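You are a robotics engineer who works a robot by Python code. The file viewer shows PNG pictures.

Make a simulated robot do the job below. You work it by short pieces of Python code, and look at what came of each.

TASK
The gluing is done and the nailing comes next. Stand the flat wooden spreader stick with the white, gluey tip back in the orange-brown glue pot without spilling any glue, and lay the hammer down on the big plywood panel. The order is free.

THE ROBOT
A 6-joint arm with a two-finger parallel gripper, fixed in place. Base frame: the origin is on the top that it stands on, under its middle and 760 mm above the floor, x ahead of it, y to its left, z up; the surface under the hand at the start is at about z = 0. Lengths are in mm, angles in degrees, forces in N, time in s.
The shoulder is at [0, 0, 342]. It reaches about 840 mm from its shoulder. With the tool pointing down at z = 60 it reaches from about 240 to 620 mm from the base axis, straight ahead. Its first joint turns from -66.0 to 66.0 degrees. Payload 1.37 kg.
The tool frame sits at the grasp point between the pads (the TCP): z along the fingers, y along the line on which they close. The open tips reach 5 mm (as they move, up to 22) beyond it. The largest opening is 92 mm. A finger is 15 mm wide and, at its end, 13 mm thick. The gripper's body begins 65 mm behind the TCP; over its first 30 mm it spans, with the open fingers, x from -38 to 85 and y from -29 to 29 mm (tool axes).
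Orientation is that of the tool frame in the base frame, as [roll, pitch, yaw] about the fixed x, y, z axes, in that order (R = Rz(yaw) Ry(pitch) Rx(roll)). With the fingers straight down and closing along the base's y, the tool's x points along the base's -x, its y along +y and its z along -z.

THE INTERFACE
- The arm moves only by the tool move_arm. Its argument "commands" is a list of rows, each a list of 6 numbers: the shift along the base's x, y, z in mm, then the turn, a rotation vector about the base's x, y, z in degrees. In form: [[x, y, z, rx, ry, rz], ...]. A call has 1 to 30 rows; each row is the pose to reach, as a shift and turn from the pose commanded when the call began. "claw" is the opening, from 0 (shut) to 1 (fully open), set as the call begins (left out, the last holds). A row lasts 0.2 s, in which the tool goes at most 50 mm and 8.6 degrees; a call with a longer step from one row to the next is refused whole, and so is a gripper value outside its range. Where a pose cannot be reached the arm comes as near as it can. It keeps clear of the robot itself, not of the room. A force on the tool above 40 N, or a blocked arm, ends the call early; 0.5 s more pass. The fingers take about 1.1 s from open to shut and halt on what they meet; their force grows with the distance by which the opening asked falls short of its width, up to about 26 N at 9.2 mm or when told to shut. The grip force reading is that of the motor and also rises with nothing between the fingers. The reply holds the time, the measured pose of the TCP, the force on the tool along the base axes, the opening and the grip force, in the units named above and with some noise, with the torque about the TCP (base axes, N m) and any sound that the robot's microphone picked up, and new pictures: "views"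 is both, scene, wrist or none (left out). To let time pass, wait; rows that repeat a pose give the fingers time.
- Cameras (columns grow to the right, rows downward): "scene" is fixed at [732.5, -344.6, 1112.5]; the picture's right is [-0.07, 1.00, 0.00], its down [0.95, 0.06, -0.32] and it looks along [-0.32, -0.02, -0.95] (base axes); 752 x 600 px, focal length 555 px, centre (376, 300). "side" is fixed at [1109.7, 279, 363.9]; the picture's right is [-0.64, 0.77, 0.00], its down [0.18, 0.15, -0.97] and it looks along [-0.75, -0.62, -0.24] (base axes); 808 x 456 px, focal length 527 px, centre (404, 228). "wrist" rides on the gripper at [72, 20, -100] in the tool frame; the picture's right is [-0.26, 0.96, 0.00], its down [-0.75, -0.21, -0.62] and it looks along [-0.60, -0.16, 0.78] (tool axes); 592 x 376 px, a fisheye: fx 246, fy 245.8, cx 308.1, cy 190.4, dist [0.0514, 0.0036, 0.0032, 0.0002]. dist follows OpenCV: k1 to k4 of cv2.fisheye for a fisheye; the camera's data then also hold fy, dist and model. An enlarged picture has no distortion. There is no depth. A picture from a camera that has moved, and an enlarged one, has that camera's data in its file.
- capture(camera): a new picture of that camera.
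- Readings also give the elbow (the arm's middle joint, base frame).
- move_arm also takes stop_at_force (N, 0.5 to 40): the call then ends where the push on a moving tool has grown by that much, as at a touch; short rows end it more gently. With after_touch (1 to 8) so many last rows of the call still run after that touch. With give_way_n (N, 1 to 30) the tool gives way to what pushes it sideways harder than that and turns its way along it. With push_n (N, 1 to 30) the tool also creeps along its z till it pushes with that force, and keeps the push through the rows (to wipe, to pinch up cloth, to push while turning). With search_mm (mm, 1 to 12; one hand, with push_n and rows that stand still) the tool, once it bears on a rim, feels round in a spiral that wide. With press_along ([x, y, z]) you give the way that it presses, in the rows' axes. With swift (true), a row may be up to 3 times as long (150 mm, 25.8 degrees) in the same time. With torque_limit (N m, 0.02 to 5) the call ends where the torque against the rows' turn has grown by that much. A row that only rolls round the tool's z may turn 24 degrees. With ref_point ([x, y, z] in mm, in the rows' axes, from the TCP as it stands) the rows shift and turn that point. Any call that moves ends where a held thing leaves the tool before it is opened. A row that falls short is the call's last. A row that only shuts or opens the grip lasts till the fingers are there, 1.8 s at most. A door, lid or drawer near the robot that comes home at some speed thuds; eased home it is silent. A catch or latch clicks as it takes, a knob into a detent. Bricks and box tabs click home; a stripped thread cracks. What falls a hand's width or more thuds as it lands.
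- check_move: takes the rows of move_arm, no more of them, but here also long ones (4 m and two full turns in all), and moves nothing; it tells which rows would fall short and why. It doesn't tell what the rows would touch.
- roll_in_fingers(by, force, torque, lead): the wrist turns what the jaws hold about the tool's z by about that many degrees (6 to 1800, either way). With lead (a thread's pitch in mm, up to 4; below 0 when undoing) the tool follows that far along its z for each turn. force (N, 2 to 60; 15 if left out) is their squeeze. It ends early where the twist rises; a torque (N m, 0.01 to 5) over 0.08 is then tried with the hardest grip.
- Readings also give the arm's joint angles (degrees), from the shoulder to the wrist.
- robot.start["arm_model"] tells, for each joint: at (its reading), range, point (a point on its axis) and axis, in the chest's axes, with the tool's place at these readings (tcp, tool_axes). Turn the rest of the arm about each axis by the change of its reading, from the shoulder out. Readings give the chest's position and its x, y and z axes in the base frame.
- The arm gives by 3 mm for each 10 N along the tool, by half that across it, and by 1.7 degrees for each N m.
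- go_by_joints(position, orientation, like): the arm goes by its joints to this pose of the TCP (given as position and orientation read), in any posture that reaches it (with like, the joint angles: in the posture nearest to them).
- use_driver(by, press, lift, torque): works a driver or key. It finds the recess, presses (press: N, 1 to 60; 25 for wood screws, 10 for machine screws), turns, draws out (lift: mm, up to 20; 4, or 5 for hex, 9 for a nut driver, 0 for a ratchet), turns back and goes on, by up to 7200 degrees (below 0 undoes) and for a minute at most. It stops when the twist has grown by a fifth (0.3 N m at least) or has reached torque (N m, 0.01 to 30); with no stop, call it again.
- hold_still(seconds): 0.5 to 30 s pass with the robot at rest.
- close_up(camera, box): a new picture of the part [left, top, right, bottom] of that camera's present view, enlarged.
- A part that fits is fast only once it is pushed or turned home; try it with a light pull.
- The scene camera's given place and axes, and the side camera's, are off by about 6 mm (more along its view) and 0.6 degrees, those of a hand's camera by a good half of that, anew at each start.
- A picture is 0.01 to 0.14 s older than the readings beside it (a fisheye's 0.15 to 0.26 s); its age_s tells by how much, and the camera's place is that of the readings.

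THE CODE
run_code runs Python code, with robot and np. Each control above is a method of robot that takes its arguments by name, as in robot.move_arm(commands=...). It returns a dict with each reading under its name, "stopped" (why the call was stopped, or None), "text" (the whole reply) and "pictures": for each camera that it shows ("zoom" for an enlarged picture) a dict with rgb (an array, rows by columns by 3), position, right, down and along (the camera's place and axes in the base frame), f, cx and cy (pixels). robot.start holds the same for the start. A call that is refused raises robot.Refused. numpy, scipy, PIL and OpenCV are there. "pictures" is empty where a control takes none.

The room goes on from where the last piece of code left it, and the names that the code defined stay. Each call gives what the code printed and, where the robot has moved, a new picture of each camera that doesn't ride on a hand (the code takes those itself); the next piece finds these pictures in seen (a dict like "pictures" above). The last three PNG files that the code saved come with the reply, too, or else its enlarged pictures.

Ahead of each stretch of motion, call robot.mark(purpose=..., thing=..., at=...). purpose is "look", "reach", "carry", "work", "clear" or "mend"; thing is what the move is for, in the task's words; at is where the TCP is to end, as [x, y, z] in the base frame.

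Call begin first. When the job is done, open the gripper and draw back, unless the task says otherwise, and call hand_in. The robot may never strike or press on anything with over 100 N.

Request:
begin()

```text
The code runs in /workdir/runs/start0.
clock: 0.0
position: [213.4, -268.6, 345.9]
orientation: [180.0, 0.0, -179.9]
force: [0.6, 0.3, -0.1]
moment: [-0.03, 0.0, -0.03]
width: 92.1
grasp_force: 0.0
joint angles: [51.5, 11.4, 0.0, 116.1, 0.0, 52.5, -51.6]
elbow: [64.8, -79.1, 686.2]
chest position: [-0.1, -0.5, 342.3]
chest axes: [[1.0, 0.0004, 0.0], [-0.0004, 1.0, 0.0], [0.0, 0.0, 1.0]]
at 0 s; pictures: scene, side
```

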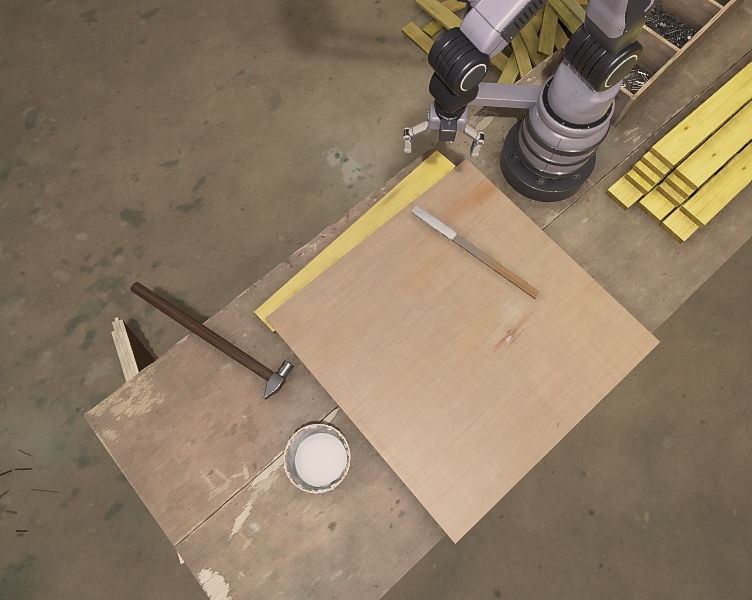

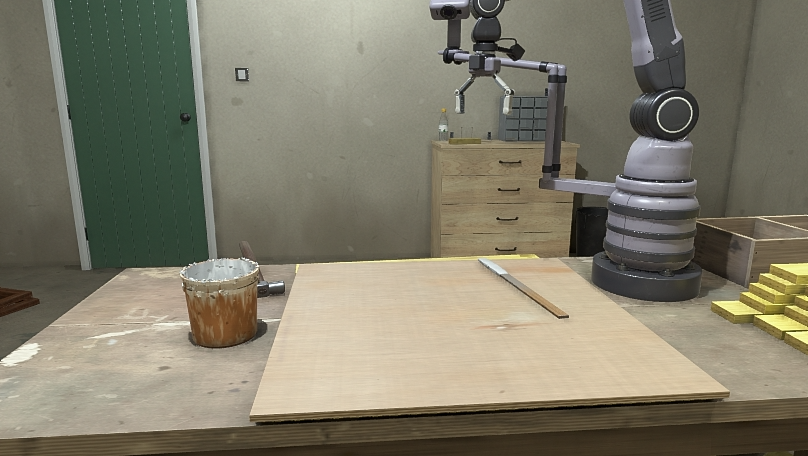

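```python
from PIL import Image
import json
s=robot.start
print(s.keys())
print(s['arm_model'])
for k,p in s['pictures'].items():
    print(k,{a:b for a,b in p.items() if a!='rgb'})
def save(p,n): Image.fromarray(p['rgb']).save(n)
Z={}
def zoom(cam,box,n):
    r=robot.close_up(camera=cam,box=box); p=r['pictures']['zoom']; save(p,n+'.png'); Z[n]=p
    print(n,p['rgb'].shape,{a:b for a,b in p.items() if a!='rgb'}); return p
zoom('scene',[110,260,320,420],'ham_s')
zoom('scene',[395,180,555,320],'stick_s')
zoom('scene',[265,405,370,510],'pot_s')
```

```text
dict_keys(['stopped', 'text', 'clock', 'position', 'orientation', 'force', 'moment', 'width', 'grasp_force', 'joint angles', 'elbow', 'chest position', 'chest axes', 'pictures', 'arm_model'])
{'at': [51.53, 11.42, 0.0, 116.13, 0.0, 52.47, -51.57], 'range': [[-64.0, 64.0], [-84.0, 118.0], [0.0, 0.0], [2.0, 147.0], [-164.0, 164.0], [-115.0, 115.0], [-172.0, 172.0]], 'point': [[0.0, 0.0, -122.0], [0.0, 0.0, 0.0], [13.2, -16.7, 105.4], [62.7, -79.0, 345.3], [118.7, -149.4, 314.5], [213.2, -268.3, 197.8], [213.2, -268.3, 129.8]], 'axis': [[0.0, 0.0, -1.0], [0.783, 0.6221, 0.0], [0.0, 0.0, 0.0], [0.783, 0.6221, 0.0], [0.4932, -0.6208, -0.6094], [0.783, 0.6221, 0.0], [-0.0002, 0.0003, -1.0]], 'slides': [False, False, False, False, False, False, False], 'tcp': [213.1, -268.3, 3.8], 'tool_axes': [[-1.0, -0.0006, 0.0002], [-0.0006, 1.0, 0.0003], [-0.0002, 0.0003, -1.0]]}
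scene {'position': array([ 732.5, -344.6, 1112.5]), 'right': array([-0.067 ,  0.9978,  0.    ]), 'down': array([ 0.9457,  0.0635, -0.3186]), 'along': array([-0.3179, -0.0213, -0.9479]), 'f': 554.6, 'cx': 376.0, 'cy': 300.0, 'age_s': 0.08}
wrist {'position': array([ 141.3, -248.8,  446.4]), 'right': array([2.618e-01, 9.651e-01, 8.000e-04]), 'down': array([ 0.7541, -0.205 ,  0.624 ]), 'along': array([ 0.6024, -0.1627, -0.7815]), 'f': 246.0, 'cx': 308.1, 'cy': 190.4, 'fy': 245.8, 'dist': array([0.0514, 0.0036, 0.0032, 0.0002]), 'model': 'fisheye', 'age_s': 0.178}
side {'position': array([1109.7,  279. ,  363.9]), 'right': array([-0.6413,  0.7673,  0.    ]), 'down': array([ 0.1805,  0.1509, -0.9719]), 'along': array([-0.7458, -0.6233, -0.2353]), 'f': 526.8, 'cx': 404.0, 'cy': 228.0, 'age_s': 0.095}
ham_s (600, 752, 3) {'position': array([ 732.5, -344.6, 1112.5]), 'right': array([-0.067 ,  0.9978,  0.    ]), 'down': array([ 0.9457,  0.0635, -0.3186]), 'along': array([-0.3179, -0.0213, -0.9479]), 'f': 1985.9, 'cx': 952.5, 'cy': 156.8, 'age_s': 0.08}
stick_s (600, 752, 3) {'position': array([ 732.5, -344.6, 1112.5]), 'right': array([-0.067 ,  0.9978,  0.    ]), 'down': array([ 0.9457,  0.0635, -0.3186]), 'along': array([-0.3179, -0.0213, -0.9479]), 'f': 2376.7, 'cx': -48.3, 'cy': 514.3, 'age_s': 0.08}
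pot_s (600, 752, 3) {'position': array([ 732.5, -344.6, 1112.5]), 'right': array([-0.067 ,  0.9978,  0.    ]), 'down': array([ 0.9457,  0.0635, -0.3186]), 'along': array([-0.3179, -0.0213, -0.9479]), 'f': 3168.9, 'cx': 710.3, 'cy': -600.0, 'age_s': 0.08}
at 0 s; pictures: ham_s.png, stick_s.png, pot_s.png
```

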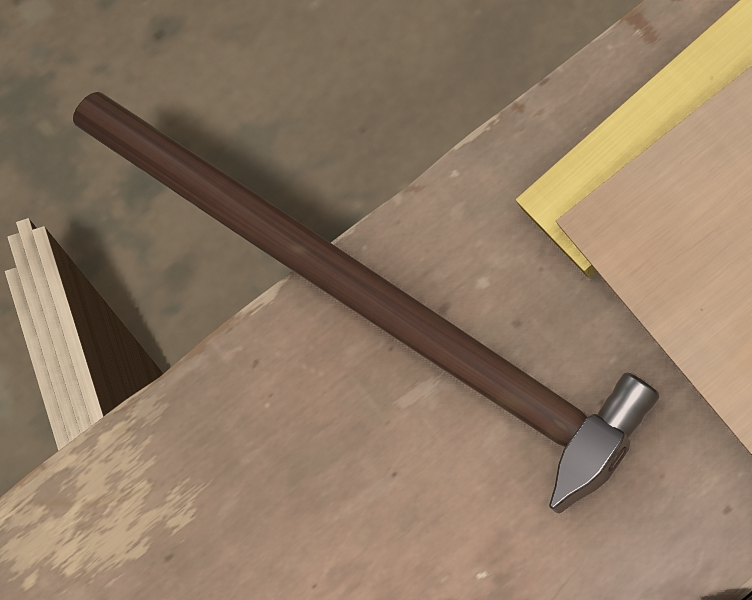

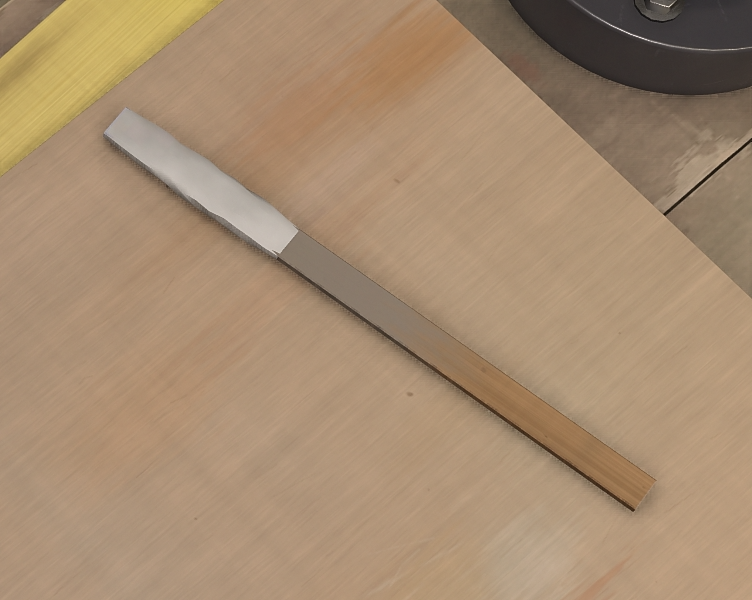

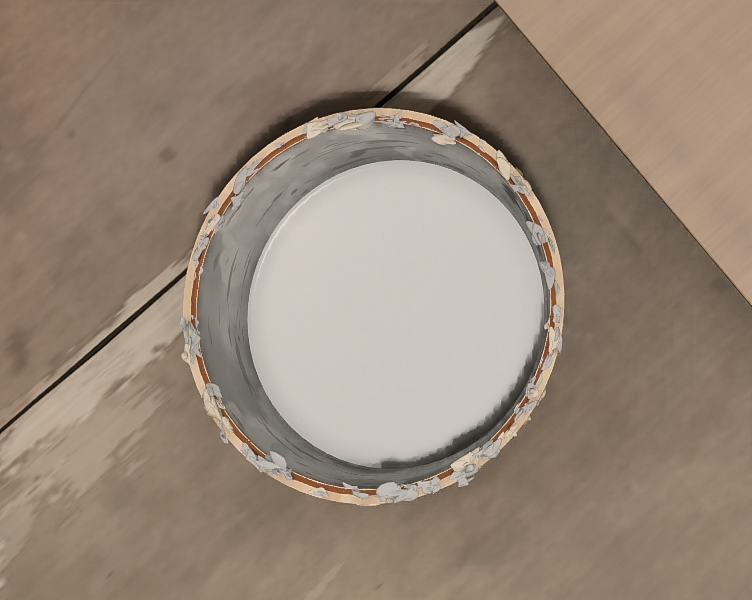

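```python
zoom('side',[160,225,320,360],'pot_d')
zoom('side',[460,245,600,330],'stick_d')
save(s['pictures']['wrist'],'w0.png')
```

```text
pot_d (456, 808, 3) {'position': array([1109.7,  279. ,  363.9]), 'right': array([-0.6413,  0.7673,  0.    ]), 'down': array([ 0.1805,  0.1509, -0.9719]), 'along': array([-0.7458, -0.6233, -0.2353]), 'f': 1779.6, 'cx': 958.0, 'cy': 10.1, 'age_s': 0.095}
stick_d (456, 808, 3) {'position': array([1109.7,  279. ,  363.9]), 'right': array([-0.6413,  0.7673,  0.    ]), 'down': array([ 0.1805,  0.1509, -0.9719]), 'along': array([-0.7458, -0.6233, -0.2353]), 'f': 2826.4, 'cx': -272.0, 'cy': -91.2, 'age_s': 0.095}
at 0 s; pictures: pot_d.png, stick_d.png, w0.png
```

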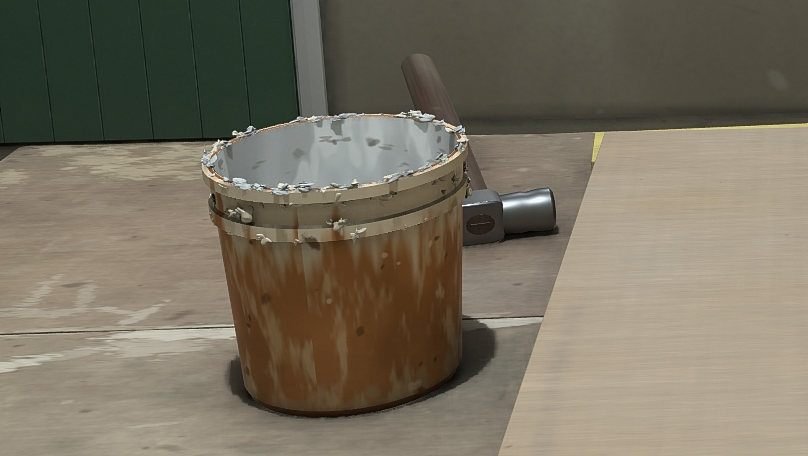

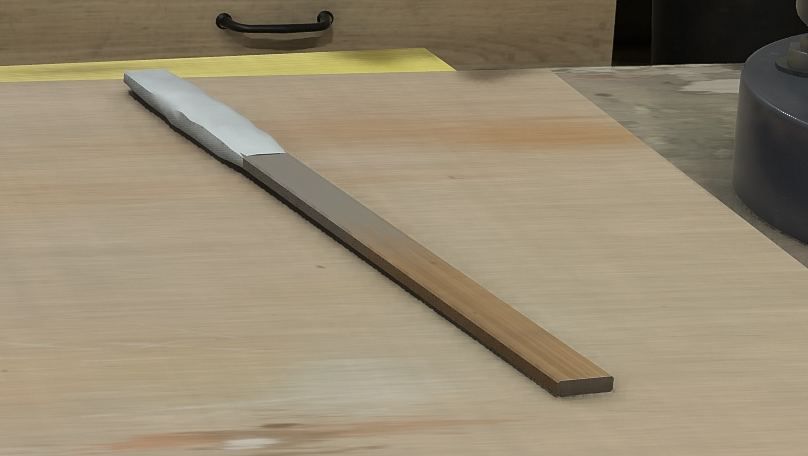

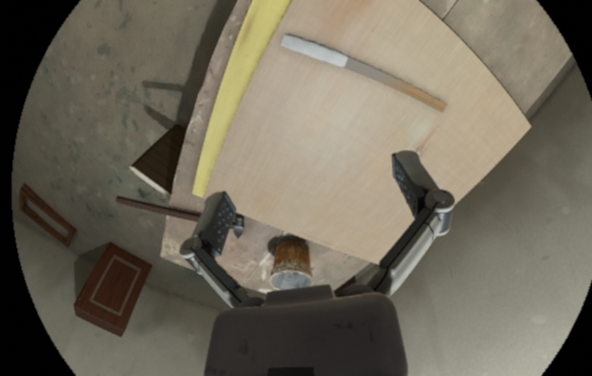

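```python
import cv2
np.set_printoptions(precision=1,suppress=True)
def ray(p,u,v):
    if p.get('model')=='fisheye':
        K=np.array([[p['f'],0,p['cx']],[0,p['fy'],p['cy']],[0,0,1.]])
        x,y=cv2.fisheye.undistortPoints(np.array([[[u,v]]],float),K,np.array(p['dist'],float).reshape(4,1))[0,0]
    else: x=(u-p['cx'])/p['f']; y=(v-p['cy'])/p['f']
    d=np.array(p['along'])+x*np.array(p['right'])+y*np.array(p['down']); return np.array(p['position'],float),d/np.linalg.norm(d)
def onz(p,u,v,z):
    o,d=ray(p,u,v); return o+d*(z-o[2])/d[2]
def tri(*obs):
    A=np.zeros((3,3));b=np.zeros(3);rs=[ray(*o) for o in obs]
    for o,d in rs:
        M=np.eye(3)-np.outer(d,d);A+=M;b+=M@o
    X=np.linalg.solve(A,b)
    return X,np.array([np.linalg.norm(np.cross(X-o,d)) for o,d in rs])
def proj(p,X):
    d=np.array(X,float)-p['position']; c=np.array([d@p['right'],d@p['down'],d@p['along']])
    if p.get('model')=='fisheye':
        K=np.array([[p['f'],0,p['cx']],[0,p['fy'],p['cy']],[0,0,1.]])
        return cv2.fisheye.projectPoints(c.reshape(1,1,3),np.zeros(3),np.zeros(3),K,np.array(p['dist'],float))[0][0,0]
    return np.array([p['cx']+p['f']*c[0]/c[2],p['cy']+p['f']*c[1]/c[2]])
S,D,W=s['pictures']['scene'],s['pictures']['side'],s['pictures']['wrist']
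print('stick corners')
for a,b in [((656,481),(613,377)),((634,509),(559,381)),((126,108),(166,69)),((104,133),(124,72)),((298,231),(285,153)),((278,255),(244,156))]:
    print(tri((Z['stick_s'],*a),(Z['stick_d'],*b)))
print('panel')
for a,b in [((659.5,342),(730,392)),((455,543),(250,416)),((466,159),(563,257)),((266,317),(298,263))]:
    print(tri((S,*a),(D,*b)))
print('hammer')
print(tri((Z['ham_s'],87,108),(Z['pot_d'],416,66)))
print(tri((Z['ham_s'],642,383),(Z['pot_d'],553,208)))
print(tri((Z['ham_s'],618,459),(Z['pot_d'],480,224)))
print('wrist', tri((Z['stick_s'],645,495),(W,443,107)), tri((Z['stick_s'],115,120),(W,282,41)),tri((Z['ham_s'],87,108),(W,117,200)), tri((S,659.5,342),(W,531,126)))
```

```text
stick corners
(array([326.9, -28. ,  24.7]), array([1.3, 1.3]))
(array([342. , -38.9,  25.2]), array([1.7, 1.7]))
(array([ 144.2, -294.6,   28. ]), array([0.2, 0.2]))
(array([ 159.3, -305.2,   28.2]), array([0.2, 0.2]))
(array([ 206.9, -205.3,   27.2]), array([0.4, 0.4]))
(array([ 220.8, -214.9,   27.4]), array([0.6, 0.6]))
panel
(array([416.1, 212.6,  19.2]), array([1.9, 1.9]))
(array([ 818.1, -193.8,   18. ]), array([2.2, 2.2]))
(array([   9. , -181.7,   18.1]), array([6.8, 6.8]))
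(array([ 420.5, -592.8,   23.1]), array([1.9, 1.9]))
hammer
(array([ 364. , -886.5,    0.3]), array([0.6, 0.6]))
(array([ 507. , -535.1,    6.3]), array([1.2, 1.2]))
(array([ 551.3, -543.5,    7.1]), array([0.9, 0.9]))
wrist (array([336.4, -36. ,  26.9]), array([0.6, 0.6])) (array([ 159.8, -297.9,   41.6]), array([2.9, 2.9])) (array([ 368.4, -879.9,    8.4]), array([2.8, 2.8])) (array([418.3, 208.2,  24. ]), array([0.1, 0.1]))
at 0 s; pictures: none, as the robot has not moved
```

```python
from scipy.optimize import least_squares
def fitcirc(obs,x0):
    def res(x):
        r=[]
        for p,pts in obs:
            t=np.linspace(0,2*np.pi,1500)
            P=np.stack([x[0]+x[3]*np.cos(t),x[1]+x[3]*np.sin(t),x[2]+0*t],1)-p['position']
            uv=np.stack([p['cx']+p['f']*(P@p['right'])/(P@p['along']),p['cy']+p['f']*(P@p['down'])/(P@p['along'])],1)
            for q in pts: r.append(np.min(np.linalg.norm(uv-q,axis=1)))
        return r
    o=least_squares(res,x0,diff_step=1e-3); return o.x,np.array(o.fun)
print(fitcirc([(Z['pot_s'],[(183,305),(565,295),(378,108),(365,505),(270,146),(541,203),(240,452),(520,430)]),(Z['pot_d'],[(202,165),(468,141),(335,192),(300,118),(260,193),(410,177),(380,113)])],[660,-440,110,60]))
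print(fitcirc([(Z['pot_s'],[(197,305),(549,305),(378,121),(365,489),(278,155),(525,205),(249,441)]),(Z['pot_d'],[(216,161),(457,142),(300,122),(380,116)])],[660,-440,110,60]))
for z in (-5,0): print([onz(Z['pot_d'],*q,z) for q in [(243,388),(461,365),(330,416),(400,405),(270,409)]])
for z in (0,20,40,60,80):
    P=np.array([onz(Z['pot_s'],*q,z) for q in [(248,320),(545,300),(402,160),(395,468)]]); print(z,P.mean(0),np.linalg.norm(P[0]-P[1]),np.linalg.norm(P[2]-P[3]))
print('base', [onz(S,*q,0) for q in [(548,202),(500,160),(596,165)]])
print([onz(D,*q,0) for q in [(592,280),(701,290),(655,301)]])
zoom('scene',[390,95,500,175],'g_s');zoom('side',[430,30,540,125],'g_d')
print(proj(Z['g_s'],s['position']),proj(Z['g_d'],s['position']))
```

```text
(array([ 691.9, -449.9,  105.3,   58.5]), array([1.8, 2. , 1.5, 1.8, 2.1, 1.9, 2. , 0.3, 6.7, 6.6, 0.7, 2.8, 0.5,
       0.7, 2.2]))
(array([ 691.7, -450.5,  104.5,   54.2]), array([0.1, 2. , 1. , 1.5, 1.8, 1.4, 2.1, 7.1, 5.5, 2.6, 3.2]))
[array([ 734. , -472.3,   -5. ]), array([ 653.5, -415.2,   -5. ]), array([ 723.6, -415. ,   -5. ]), array([ 696.9, -400.3,   -5. ]), array([ 737.3, -442.4,   -5. ])]
[array([ 739.1, -462.1,    0. ]), array([ 659.7, -405.8,    0. ]), array([ 728.8, -405.6,    0. ]), array([ 702.5, -391.1,    0. ]), array([ 742.4, -432.6,    0. ])]
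0 [ 690.3 -453.2    0. ] 100.3262795779405 100.03201469564993
20 [ 691.  -451.3   20. ] 98.5226610686742 98.23368634157082
40 [ 691.8 -449.3   40. ] 96.71904255940785 96.43535798749181
60 [ 692.5 -447.4   60. ] 94.91542405014148 94.6370296334127
80 [ 693.3 -445.4   80. ] 93.11180554087514 92.83870127933358
base [array([101.4,   0.9,   0. ]), array([  -0.6, -106.4,    0. ]), array([ -2.1, 114.4,   0. ])]
[array([ 58.5, -88.6,   0. ]), array([-20.6,  99. ,   0. ]), array([100.2,  46.1,   0. ])]
g_s (600, 752, 3) {'position': array([ 732.5, -344.6, 1112.5]), 'right': array([-0.1,  1. ,  0. ]), 'down': array([ 0.9,  0.1, -0.3]), 'along': array([-0.3, -0. , -0.9]), 'f': 3791.2, 'cx': -95.7, 'cy': 1428.0, 'age_s': 0.08}
g_d (456, 808, 3) {'position': array([1109.7,  279. ,  363.9]), 'right': array([-0.6,  0.8,  0. ]), 'down': array([ 0.2,  0.2, -1. ]), 'along': array([-0.7, -0.6, -0.2]), 'f': 2528.9, 'cx': 15.2, 'cy': 950.4, 'age_s': 0.095}
[375.5 397.9] [400.8 384.5]
at 0 s; pictures: g_s.png, g_d.png
```

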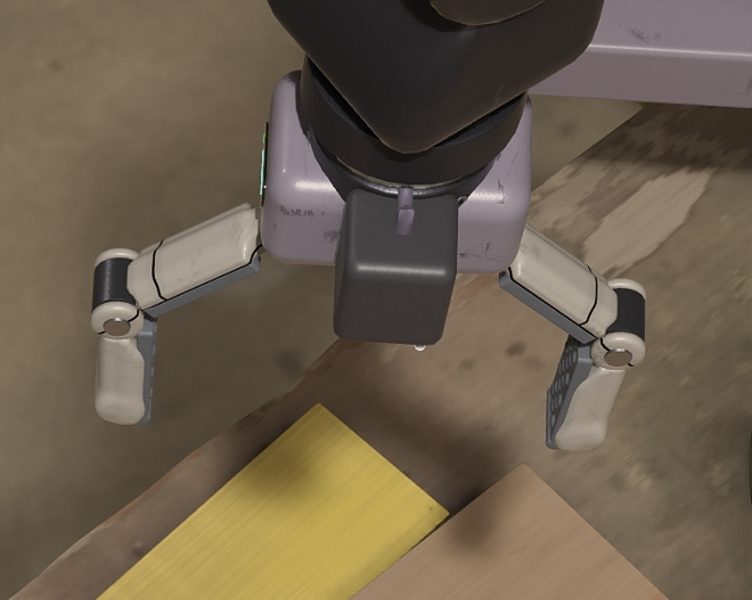

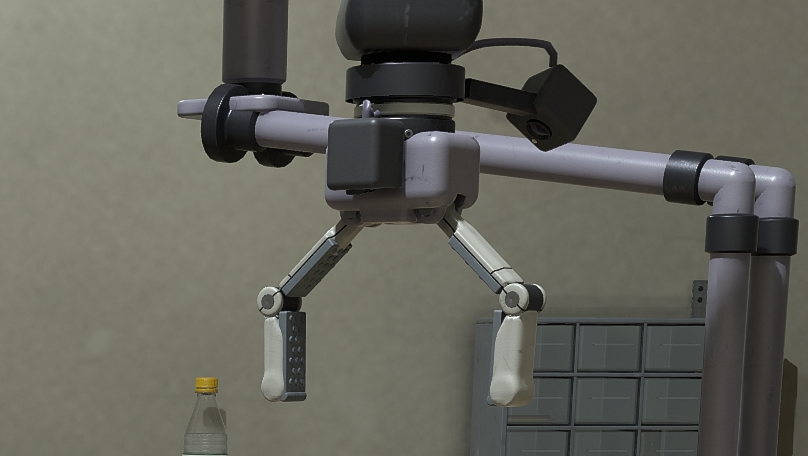

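```python
def zoom(cam,box,n):
    r=robot.close_up(camera=cam,box=[float(b) for b in box]); p=r['pictures']['zoom']; save(p,n+'.png'); Z[n]=p; p['cam']=cam; return p
for n in Z: Z[n]['cam']='scene' if n.endswith('_s') else 'side'
zoom('scene',[245,350,315,406],'head_s')
zoom('side',[235,268,305,308],'head_d')
zoom('wrist',[260,10,470,140],'stick_w')
```

```text
at 0 s; pictures: head_s.png, head_d.png, stick_w.png
```

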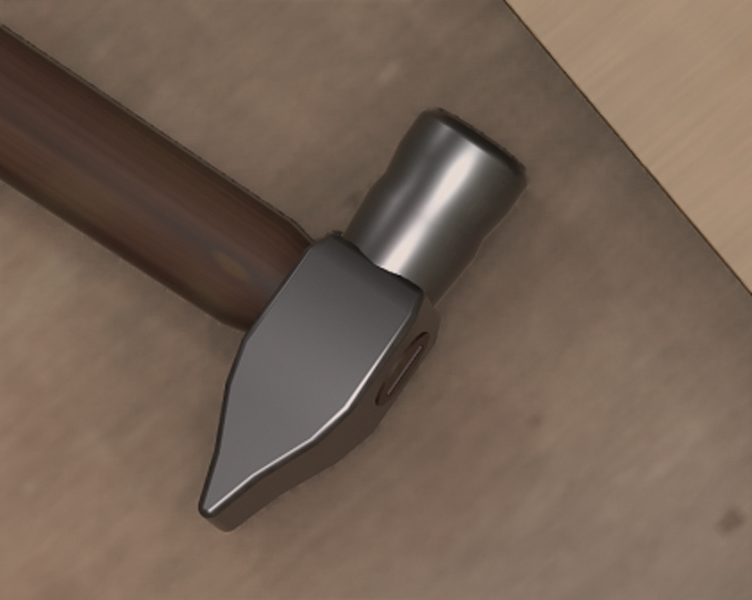

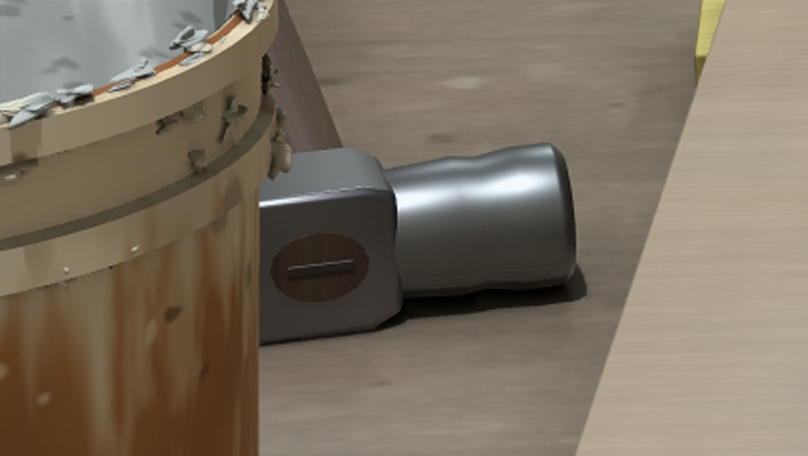

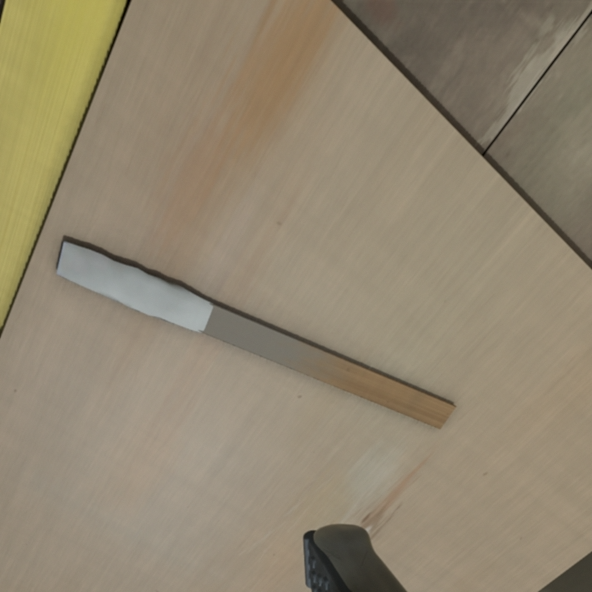

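```python
zoom('scene',[485,110,625,222],'base_s')
zoom('side',[575,235,725,315],'base_d')
zoom('wrist',[170,170,320,300],'ham_w')
```

```text
at 0 s; pictures: base_s.png, base_d.png, ham_w.png
```

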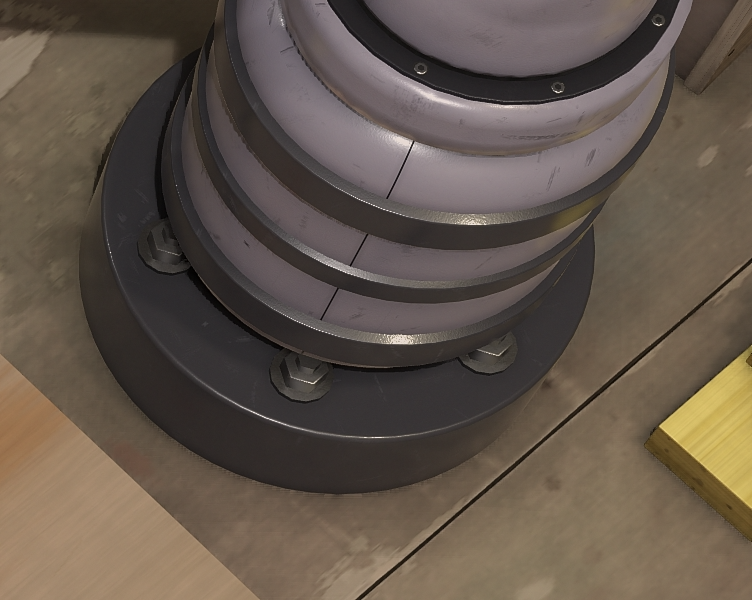

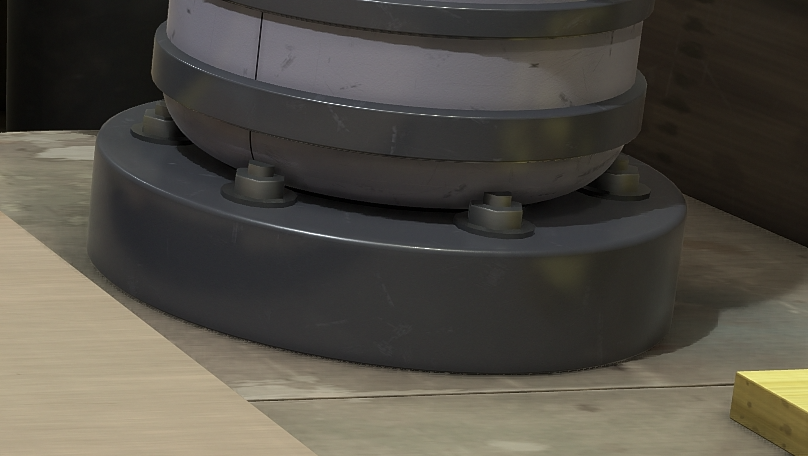

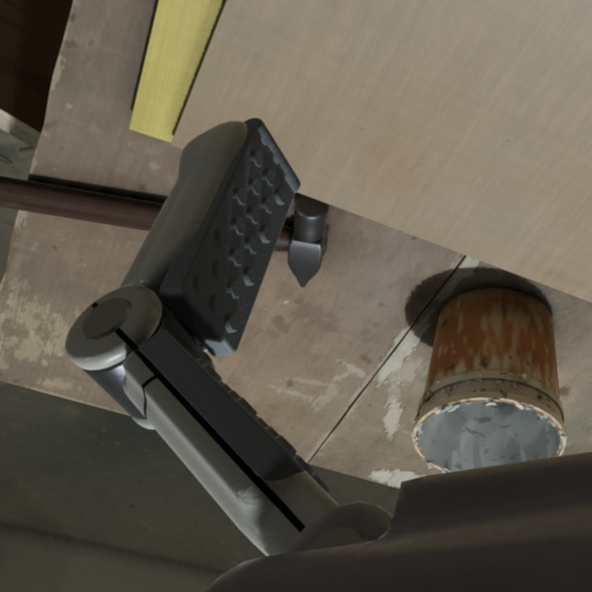

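```python
zoom('scene',[620,310,700,374],'c1_s');zoom('scene',[415,510,495,574],'c2_s');zoom('scene',[235,285,315,349],'c3_s');zoom('scene',[415,130,495,194],'c4_s')
zoom('side',[690,370,770,415],'c1_d');zoom('side',[220,395,300,440],'c2_d');zoom('side',[260,245,340,290],'c3_d');zoom('side',[510,235,590,280],'c4_d')
def mosaic(ns,out):
    a=[Z[n]['rgb'] for n in ns]
    Image.fromarray(np.vstack([np.hstack(a[:2]),np.hstack(a[2:])])).save(out)
zoom('wrist',[490,90,570,170],'c1_w')
mosaic(['c1_s','c2_s','c3_s','c4_s'],'ms.png');mosaic(['c1_d','c2_d','c3_d','c4_d'],'md.png')
```

```text
at 0 s; pictures: c1_w.png, ms.png, md.png
```

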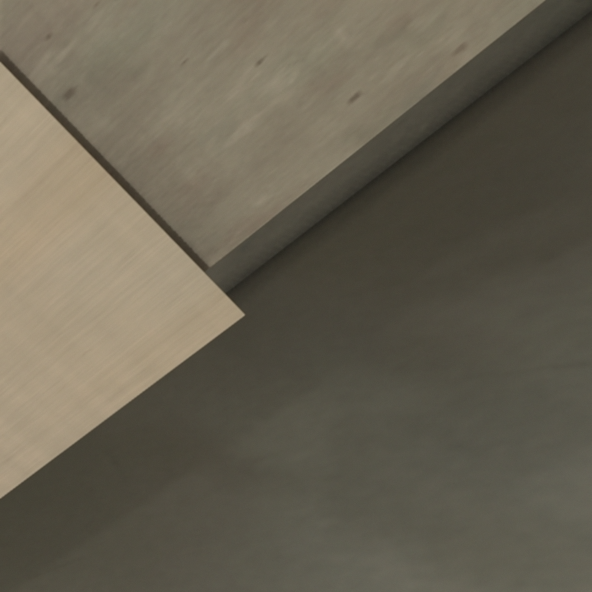

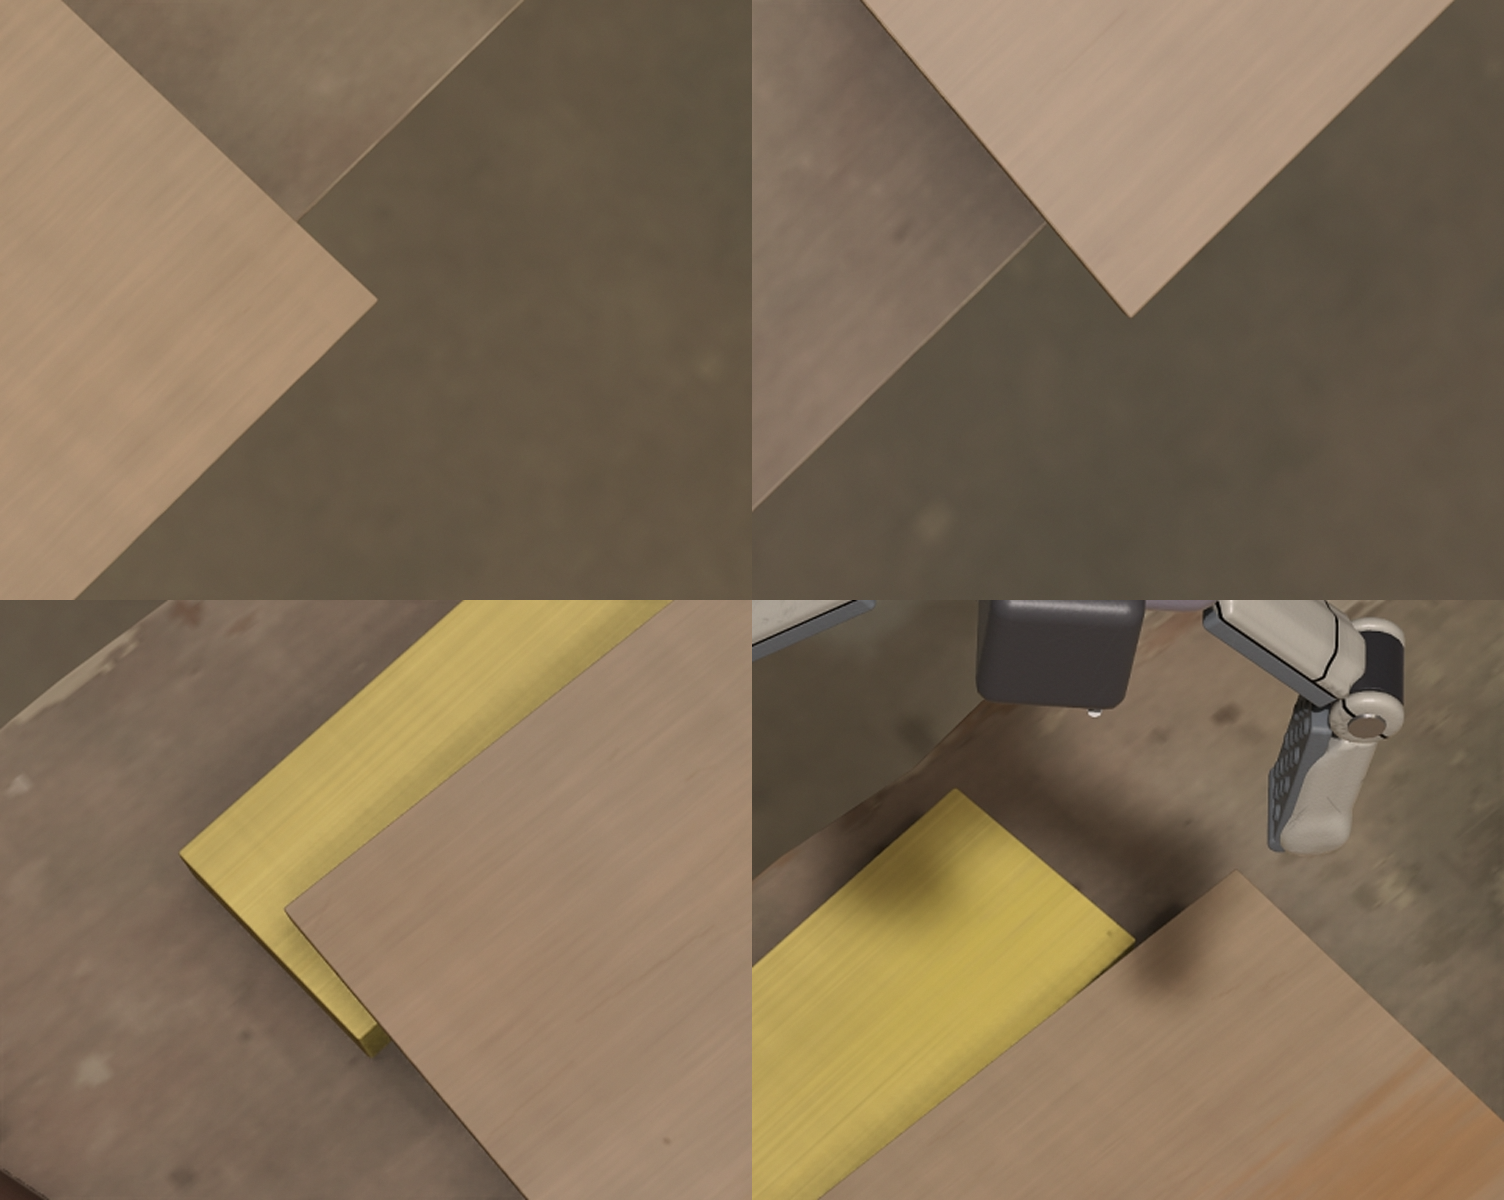

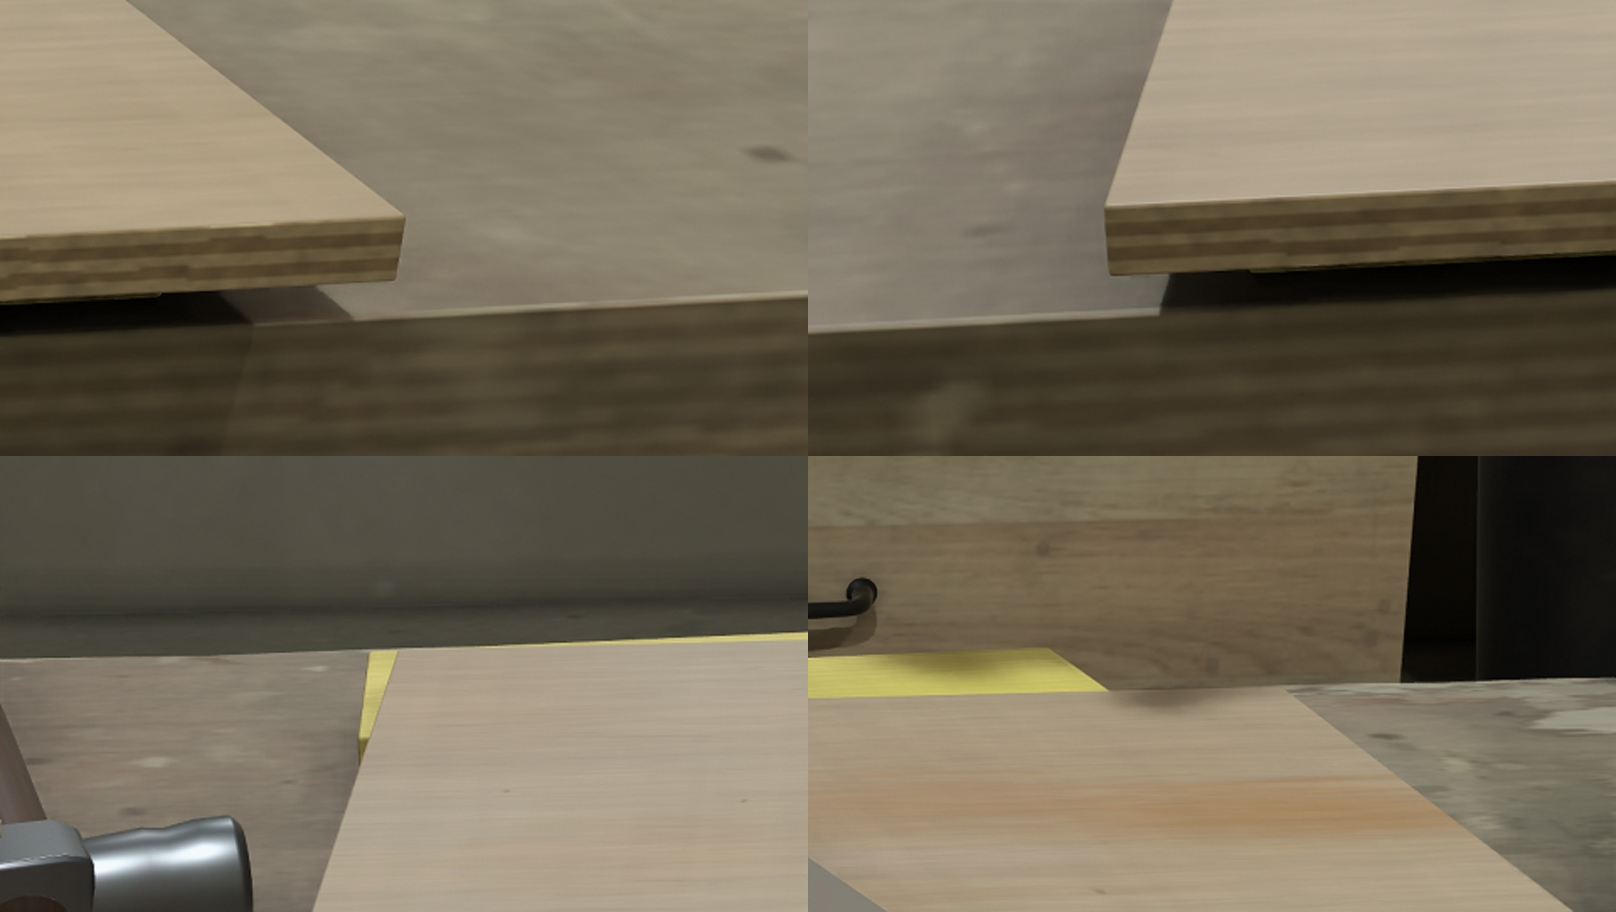

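```python
from scipy.spatial.transform import Rotation as Rot, Slerp
def Rof(r): return Rot.from_euler('xyz',r['orientation'],degrees=True).as_matrix()
R0=Rof(s);T0=np.array(s['position'])
for n in Z:
    if Z[n]['cam']=='wrist': Z[n]['Rt']=R0
S['cam']='scene';D['cam']='side';W['cam']='wrist';W['Rt']=R0
CI={'scene':0,'side':1,'wrist':2}
def corr(p,C):
    c=C[CI[p['cam']]]; dt=c[:3]; dr=np.radians(c[3:])
    if p['cam']=='wrist': dt=p['Rt']@dt; dr=p['Rt']@dr
    M=Rot.from_rotvec(dr).as_matrix(); q=dict(p); q['position']=p['position']+dt
    for k in('right','down','along'): q[k]=M@p[k]
    return q
PTS={
'c1':[('c1_s',378,299),('c1_d',405,214),('c1_w',245,315)],
'c2':[('c2_s',379,317),('c2_d',297,207)],
'c3':[('c3_s',285,309),('c3_d',398,194)],
'c4':[('c4_s',485,270),('c4_d',475,231)],
'y1':[('c3_s',180,253),('c3_d',370,196),('ham_w',129,129)],
'y2':[('c4_s',203,188),('c4_d',241,191)],
'y3':[('c3_s',376,423),('c3_d',359,282)],
's1':[('stick_s',656,481),('stick_d',613,377),('stick_w',455,406)],
's2':[('stick_s',634,509),('stick_d',559,381),('stick_w',440,429)],
's3':[('stick_s',126,108),('stick_d',166,69),('stick_w',64,241)],
's4':[('stick_s',104,133),('stick_d',124,72),('stick_w',56,273)],
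's5':[('stick_s',298,231),('stick_d',285,153),('stick_w',213,306)],
's6':[('stick_s',278,255),('stick_d',244,156),('stick_w',204,331)],
'k1':[('stick_s',409.5,394),('stick_d',320,267),('stick_w',299,396.5)],
'k2':[('stick_s',397,181),('stick_d',452,177),('stick_w',279,223)],
'eye':[('head_s',404,369),('head_d',321,267)],
'peen':[('head_s',205,515),('ham_w',303,287)],
}
flat=['c1','c2','c3','c4','k1','k2']
TOOL=[] # (pic,u,v,R,T,kind,sign)
for n,u,v,k,sg in [('g_s',117,326,0,-1),('g_s',617,357,0,1),('g_d',269,301,0,-1),('g_d',514,299,0,1),('g_s',148,421,1,-1),('g_s',548,447,1,1),('g_d',288,402,1,-1),('g_d',490,404,1,1)]: TOOL.append((n,u,v,R0,T0,k,sg))
EXTRA=[]
def BA():
    names=list(PTS)
    X0=np.array([tri(*[(Z[n],u,v) for n,u,v in PTS[k]])[0] for k in names])
    x0=np.r_[np.zeros(18),[25,8.5,55,40,85,50,105],X0.ravel()]
    def res(x):
        C=x[:18].reshape(3,6);h,a,b,c,rb,zb,rr=x[18:25];X=dict(zip(names,x[25:].reshape(-1,3)));r=[]
        cache={}
        def P(n):
            if n not in cache: cache[n]=corr(Z[n],C)
            return cache[n]
        def e(n,u,v,Xp,sg):
            p=P(n); return list((proj(p,Xp)-[u,v])*np.linalg.norm(Xp-p['position'])/p['f']/sg)
        r+=list((C/np.array([[5,5,7,.45,.45,.45],[6,6,5,.45,.45,.45],[2.5,2.5,2.5,.3,.3,.3]])).ravel())
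        for k in names:
            for n,u,v in PTS[k]: r+=e(n,u,v,X[k],0.8 if Z[n]['cam']=='wrist' else 0.5)
        for k in flat: r.append((X[k][2]-h)/0.3)
        r.append((a-8.5)/1.5)
        for n,u,v,R,T,k,sg in TOOL: r+=e(n,u,v,T+R@(np.array([-a,sg*b,-c]) if k==0 else np.array([-7.5,sg*46.5,5])),0.7 if k==0 else 1.5)
        for n,u,v,an in [('base_s',302,376,0),('base_d',259,193,0),('base_s',168,247,-60),('base_s',488,351,60),('base_d',495,224,60)]:
            r+=e(n,u,v,np.array([rb*np.cos(np.radians(an)),rb*np.sin(np.radians(an)),zb]),1.0)
        for n,u,v in [('base_s',340,493),('base_s',200,455),('base_s',120,385),('base_s',450,468),('base_d',500,375),('base_d',300,350),('base_d',150,307),('base_d',640,355)]:
            r.append((np.linalg.norm(onz(P(n),u,v,1)[:2])-rr)/(2 if n=='base_s' else 5))
        for f in EXTRA: r+=f(P,X,h,e)
        return np.array(r)
    o=least_squares(res,x0)
    return o.x[:18].reshape(3,6),o.x[18:25],dict(zip(names,o.x[25:].reshape(-1,3))),o.fun
C,par,X,f=BA()
with np.printoptions(precision=2): print(C)
print(par);print(X);print(f)
def cz(n): return corr(Z[n],C)
```

```text
[[ 1.37 -5.14 19.35  1.02 -0.71  0.31]
 [26.64 18.61  5.83  0.48  0.24 -0.09]
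 [ 2.37  4.2  -5.88 -0.51 -0.01 -0.55]]
[ 19.    9.7  57.6  37.6  77.4  41.7 106.5]
{'c1': array([422.1, 235.9,  19.8]), 'c2': array([ 837.9, -176. ,   18.8]), 'c3': array([ 433.3, -583. ,   18.3]), 'c4': array([  18.7, -172.8,   18.9]), 'y1': array([ 418.7, -611.1,    6.6]), 'y2': array([  -5.1, -241.8,    9.3]), 'y3': array([ 456.6, -563.8,    6.8]), 's1': array([333.4, -11.2,  24. ]), 's2': array([349.1, -22. ,  24.9]), 's3': array([ 150.5, -282.6,   26.6]), 's4': array([ 166.1, -293.3,   26.8]), 's5': array([ 213.3, -191.7,   26.2]), 's6': array([ 227.5, -201.2,   26.4]), 'k1': array([ 295.1, -132.4,   18.9]), 'k2': array([ 177.5, -140.3,   19. ]), 'eye': array([ 565.5, -533.2,    2.6]), 'peen': array([ 597. , -564.9,   11.6])}
[  0.3  -1.    2.8   2.3  -1.6   0.7   4.4   3.1   1.2   1.1   0.5  -0.2
   0.9   1.7  -2.4  -1.7  -0.   -1.8  -4.2   0.7   2.2   2.4   0.2  -1.
   0.2   0.6   0.3  -1.    1.2   0.5  -0.7  -3.8   1.6  -0.9  -1.7   0.5
   0.4  -0.1  -0.5  -0.2  -0.1  -0.4   1.8  -1.2  -2.    0.8  -3.3   3.8
   4.9  -0.7  -0.8  -0.2  -0.2   0.3   1.2   0.2   0.4  -0.1  -0.4   0.1
  -0.1  -0.1   0.7  -1.4  -0.9   0.7   0.3   0.6   0.3  -1.   -0.9   0.5
   0.6   0.3   0.4  -0.4  -0.2   0.3  -0.2   0.4   1.   -0.5   0.    0.3
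  -1.3   0.7   0.    0.1  -0.2  -0.3   0.3  -0.1   0.3  -0.5  -0.9   0.3
   0.6  -0.1   0.2  -0.2  -0.3   0.    0.8   0.5  -1.4   0.    3.   -0.7
  -2.   -0.1  -0.2   0.    0.8  -1.4  -2.8  -0.6  -1.2  -2.4   0.3  -3.3
   1.4  -0.1  -0.7  -2.3  -0.4  -0.4   1.   -2.6   2.   10.2   3.3   8.5
   3.6  -1.9  19.3  -2.6 -17.1   3.   -3.7   0.3  -2.8  -4.7   2.4   4.3
   2.7   1.4   3.8]
at 0 s; pictures: none, as the robot has not moved
```

```python
def BA():
    names=list(PTS)
    X0=np.array([tri(*[(Z[n],u,v) for n,u,v in PTS[k]])[0] for k in names])
    x0=np.r_[np.zeros(18),[25,8.5,55,40,85,50,105,0],X0.ravel()]
    def res(x,lab=None):
        C=x[:18].reshape(3,6);h,a,b,c,rb,zb,rr,a0=x[18:26];X=dict(zip(names,x[26:].reshape(-1,3)));r=[]
        cache={}
        def P(n):
            if n not in cache: cache[n]=corr(Z[n],C)
            return cache[n]
        def e(n,u,v,Xp,sg):
            p=P(n); o=(proj(p,Xp)-[u,v])*np.linalg.norm(Xp-p['position'])/p['f']/sg
            if lab is not None and np.abs(o).max()>2: print('res',n,u,v,o*sg)
            return list(o)
        r+=list((C/np.array([[5,5,8,.45,.45,.45],[7,7,5,.45,.45,.45],[2.5,2.5,2.5,.3,.3,.3]])).ravel())
        for k in names:
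            for n,u,v in PTS[k]: r+=e(n,u,v,X[k],0.8 if Z[n]['cam']=='wrist' else 0.5)
        for k in flat: r.append((X[k][2]-h)/0.3)
        r.append((a-8.5)/1.5)
        for n,u,v,R,T,k,sg in TOOL: r+=e(n,u,v,T+R@(np.array([-a,sg*b,-c]) if k==0 else np.array([-7.5,sg*46.5,5])),0.7 if k==0 else 1.5)
        for n,u,v,an in [('base_s',302,376,0),('base_d',259,193,0),('base_s',168,247,-60),('base_s',488,351,60),('base_d',495,224,60)]:
            r+=e(n,u,v,np.array([rb*np.cos(np.radians(an+a0)),rb*np.sin(np.radians(an+a0)),zb]),1.0)
        for n,u,v in [('base_s',340,493),('base_s',200,455),('base_s',120,385),('base_s',450,468),('base_d',500,375),('base_d',300,350),('base_d',150,307),('base_d',640,355)]:
            r.append((np.linalg.norm(onz(P(n),u,v,1)[:2])-rr)/(2 if n=='base_s' else 5))
        if lab: print('circle',np.array(r[-8:]))
        for f in EXTRA: r+=f(P,X,h,e)
        return np.array(r)
    o=least_squares(res,x0,loss='soft_l1',f_scale=2);res(o.x,1)
    return o.x[:18].reshape(3,6),o.x[18:26],dict(zip(names,o.x[26:].reshape(-1,3))),o.fun
C,par,X,f=BA()
with np.printoptions(precision=2): print(C)
print(par);print(X)
```

```text
res c3_s 376 423 [-0.8  1.1]
res c3_d 359 282 [ 3.2 -0.1]
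circle [-0.3 -0.   0.3 -0.6  0.6  0.   0.7  0.2]
[[-4.12  7.04 -5.44  0.08 -0.06  0.2 ]
 [-1.49 -4.08 -0.11  0.09  0.21 -0.24]
 [ 3.32 -0.53 -2.32 -0.19  0.19 -0.23]]
[ 25.    9.3  55.9  34.8  78.   46.8 101.8 -16.9]
{'c1': array([414.9, 213.8,  25. ]), 'c2': array([ 817. , -187.2,   24.9]), 'c3': array([ 421.1, -583.5,   25. ]), 'c4': array([  18.2, -181.9,   24.9]), 'y1': array([ 407.3, -610.4,   15.7]), 'y2': array([  -6. , -249.5,   15.8]), 'y3': array([ 444.1, -563.3,   15.7]), 's1': array([327.4, -25.4,  29.4]), 's2': array([342.7, -35.9,  30.3]), 's3': array([ 147.4, -288.9,   33.4]), 's4': array([ 162.5, -299.4,   33.7]), 's5': array([ 209.3, -200.5,   32.5]), 's6': array([ 223.1, -209.8,   32.8]), 'k1': array([ 289.3, -143.1,   25. ]), 'k2': array([ 174.5, -150.4,   25. ]), 'eye': array([ 551.3, -533.9,   11.9]), 'peen': array([ 581.9, -565.7,   19.1])}
at 0 s; pictures: none, as the robot has not moved
```

```python
p=cz('head_s')
for nm,q,z in [('face L',(422,112),12),('face R',(527,178),12),('face c',(481,136),12),('neck L',(344,235),12),('neck R',(437,305),12),('mid L',(385,178),12),('mid R',(480,245),12),('blk top L',(322,238),24),('blk top R',(421,292),24),('blk L2',(228,385),24),('blk R2',(347,410),24),('peen',(207,514),22),('panel e1',(504,0),25),('panel e2',(750,291),25),('hL',(270,205),12),('hR',(205,310),12)]:
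    P=onz(p,*q,z);print(nm,P,np.hypot(*P[:2]).round(1),np.degrees(np.arctan2(P[1],P[0])).round(1),np.linalg.norm(P-[0,0,342]).round(1))
print('end',tri((cz('ham_s'),87,108),(cz('pot_d'),416,66)))
print(fitcirc([(cz('pot_s'),[(183,305),(565,295),(378,108),(365,505),(270,146),(541,203),(240,452),(520,430)]),(cz('pot_d'),[(202,165),(468,141),(335,192),(300,118),(260,193),(410,177),(380,113)])],[690,-440,110,60]))
print(fitcirc([(cz('pot_s'),[(197,305),(549,305),(378,121),(365,489),(278,155),(525,205),(249,441)]),(cz('pot_d'),[(216,161),(457,142),(300,122),(380,116)])],[690,-440,110,60]))
AM=s['arm_model'];CH=np.array([0,0,342.])
def FK(q):
    R=np.eye(3);t=np.zeros(3)
    for i in range(7):
        a=np.array(AM['axis'][i]);
        if not a.any(): continue
        M=Rot.from_rotvec(a/np.linalg.norm(a)*np.radians(q[i]-AM['at'][i])).as_matrix();p=np.array(AM['point'][i])
        t=t+R@(p-M@p);R=R@M
    return CH+t+R@np.array(AM['tcp']),R@np.array(AM['tool_axes']).T
act=[0,1,3,4,5,6];LO=np.array(AM['range'])[act,0];HI=np.array(AM['range'])[act,1]
def IK(T,R,q0):
    def full(x): q=np.zeros(7);q[act]=x;return q
    x0=np.clip(np.array(q0,float)[act],LO+1e-3,HI-1e-3)
    def res(x):
        t,r=FK(full(x));return np.r_[t-T,200*Rot.from_matrix(r@R.T).as_rotvec(),0.001*(x-x0)]
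    o=least_squares(res,x0,bounds=(LO,HI));return full(o.x),np.linalg.norm(o.fun[:6])
def Rtool(bear,pitch,roll=0):
    # fingers point along bearing, pitch below horizontal; roll 0 = camera underneath/toward base
    b,p=np.radians([bear,pitch]);z=np.array([np.cos(b)*np.cos(p),np.sin(b)*np.cos(p),-np.sin(p)]);y=np.array([-np.sin(b),np.cos(b),0]);
    return np.stack([np.cross(y,z),y,z],1)@Rot.from_euler('z',roll,degrees=True).as_matrix()
print('pole',tri((corr(S,C),472,95),(corr(D,C),548,183)))
```

```text
face L [ 503.3 -536.7   12. ] 735.8 -46.8 806.4
face R [ 514.4 -515.6   12. ] 728.3 -45.1 799.6
face c [ 507.1 -525.1   12. ] 730.0 -46.0 801.1
neck L [ 527.5 -548.3   12. ] 760.9 -46.1 829.3
neck R [ 539.3 -529.4   12. ] 755.8 -44.5 824.7
mid L [ 516.3 -542.    12. ] 748.6 -46.4 818.1
mid R [ 527.6 -522.8   12. ] 742.8 -44.7 812.8
blk top L [ 530.6 -549.9   24. ] 764.2 -46.0 827.7
blk top R [ 539.2 -530.5   24. ] 756.5 -44.5 820.6
blk L2 [ 558.7 -563.6   24. ] 793.6 -45.2 855.0
blk R2 [ 561.7 -541.3   24. ] 780.1 -43.9 842.5
peen [ 582.  -564.7   22. ] 811.0 -44.1 871.8
panel e1 [ 483.8 -521.7   25. ] 711.5 -47.2 778.9
panel e2 [ 535.  -470.2   25. ] 712.2 -41.3 779.6
hL [ 522.9 -562.8   12. ] 768.2 -47.1 836.1
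hR [ 543.3 -572.2   12. ] 789.1 -46.5 855.3
end (array([ 366.1, -873. ,    5.5]), array([0.3, 0.3]))
(array([ 690. , -440.9,  109.3,   57.8]), array([1. , 0.8, 0.4, 0.5, 1.3, 0.4, 0.6, 0.3, 2.3, 1.3, 1.2, 2.4, 1.4,
       0.2, 1.3]))
(array([ 689.7, -441.4,  108.9,   53.4]), array([0.1, 0.8, 0.5, 1.5, 0.8, 0.3, 1.8, 4.2, 0.1, 1.5, 1.4]))
pole (array([  -5. , -211.1,  194.5]), array([15., 15.]))
at 0 s; pictures: none, as the robot has not moved
```

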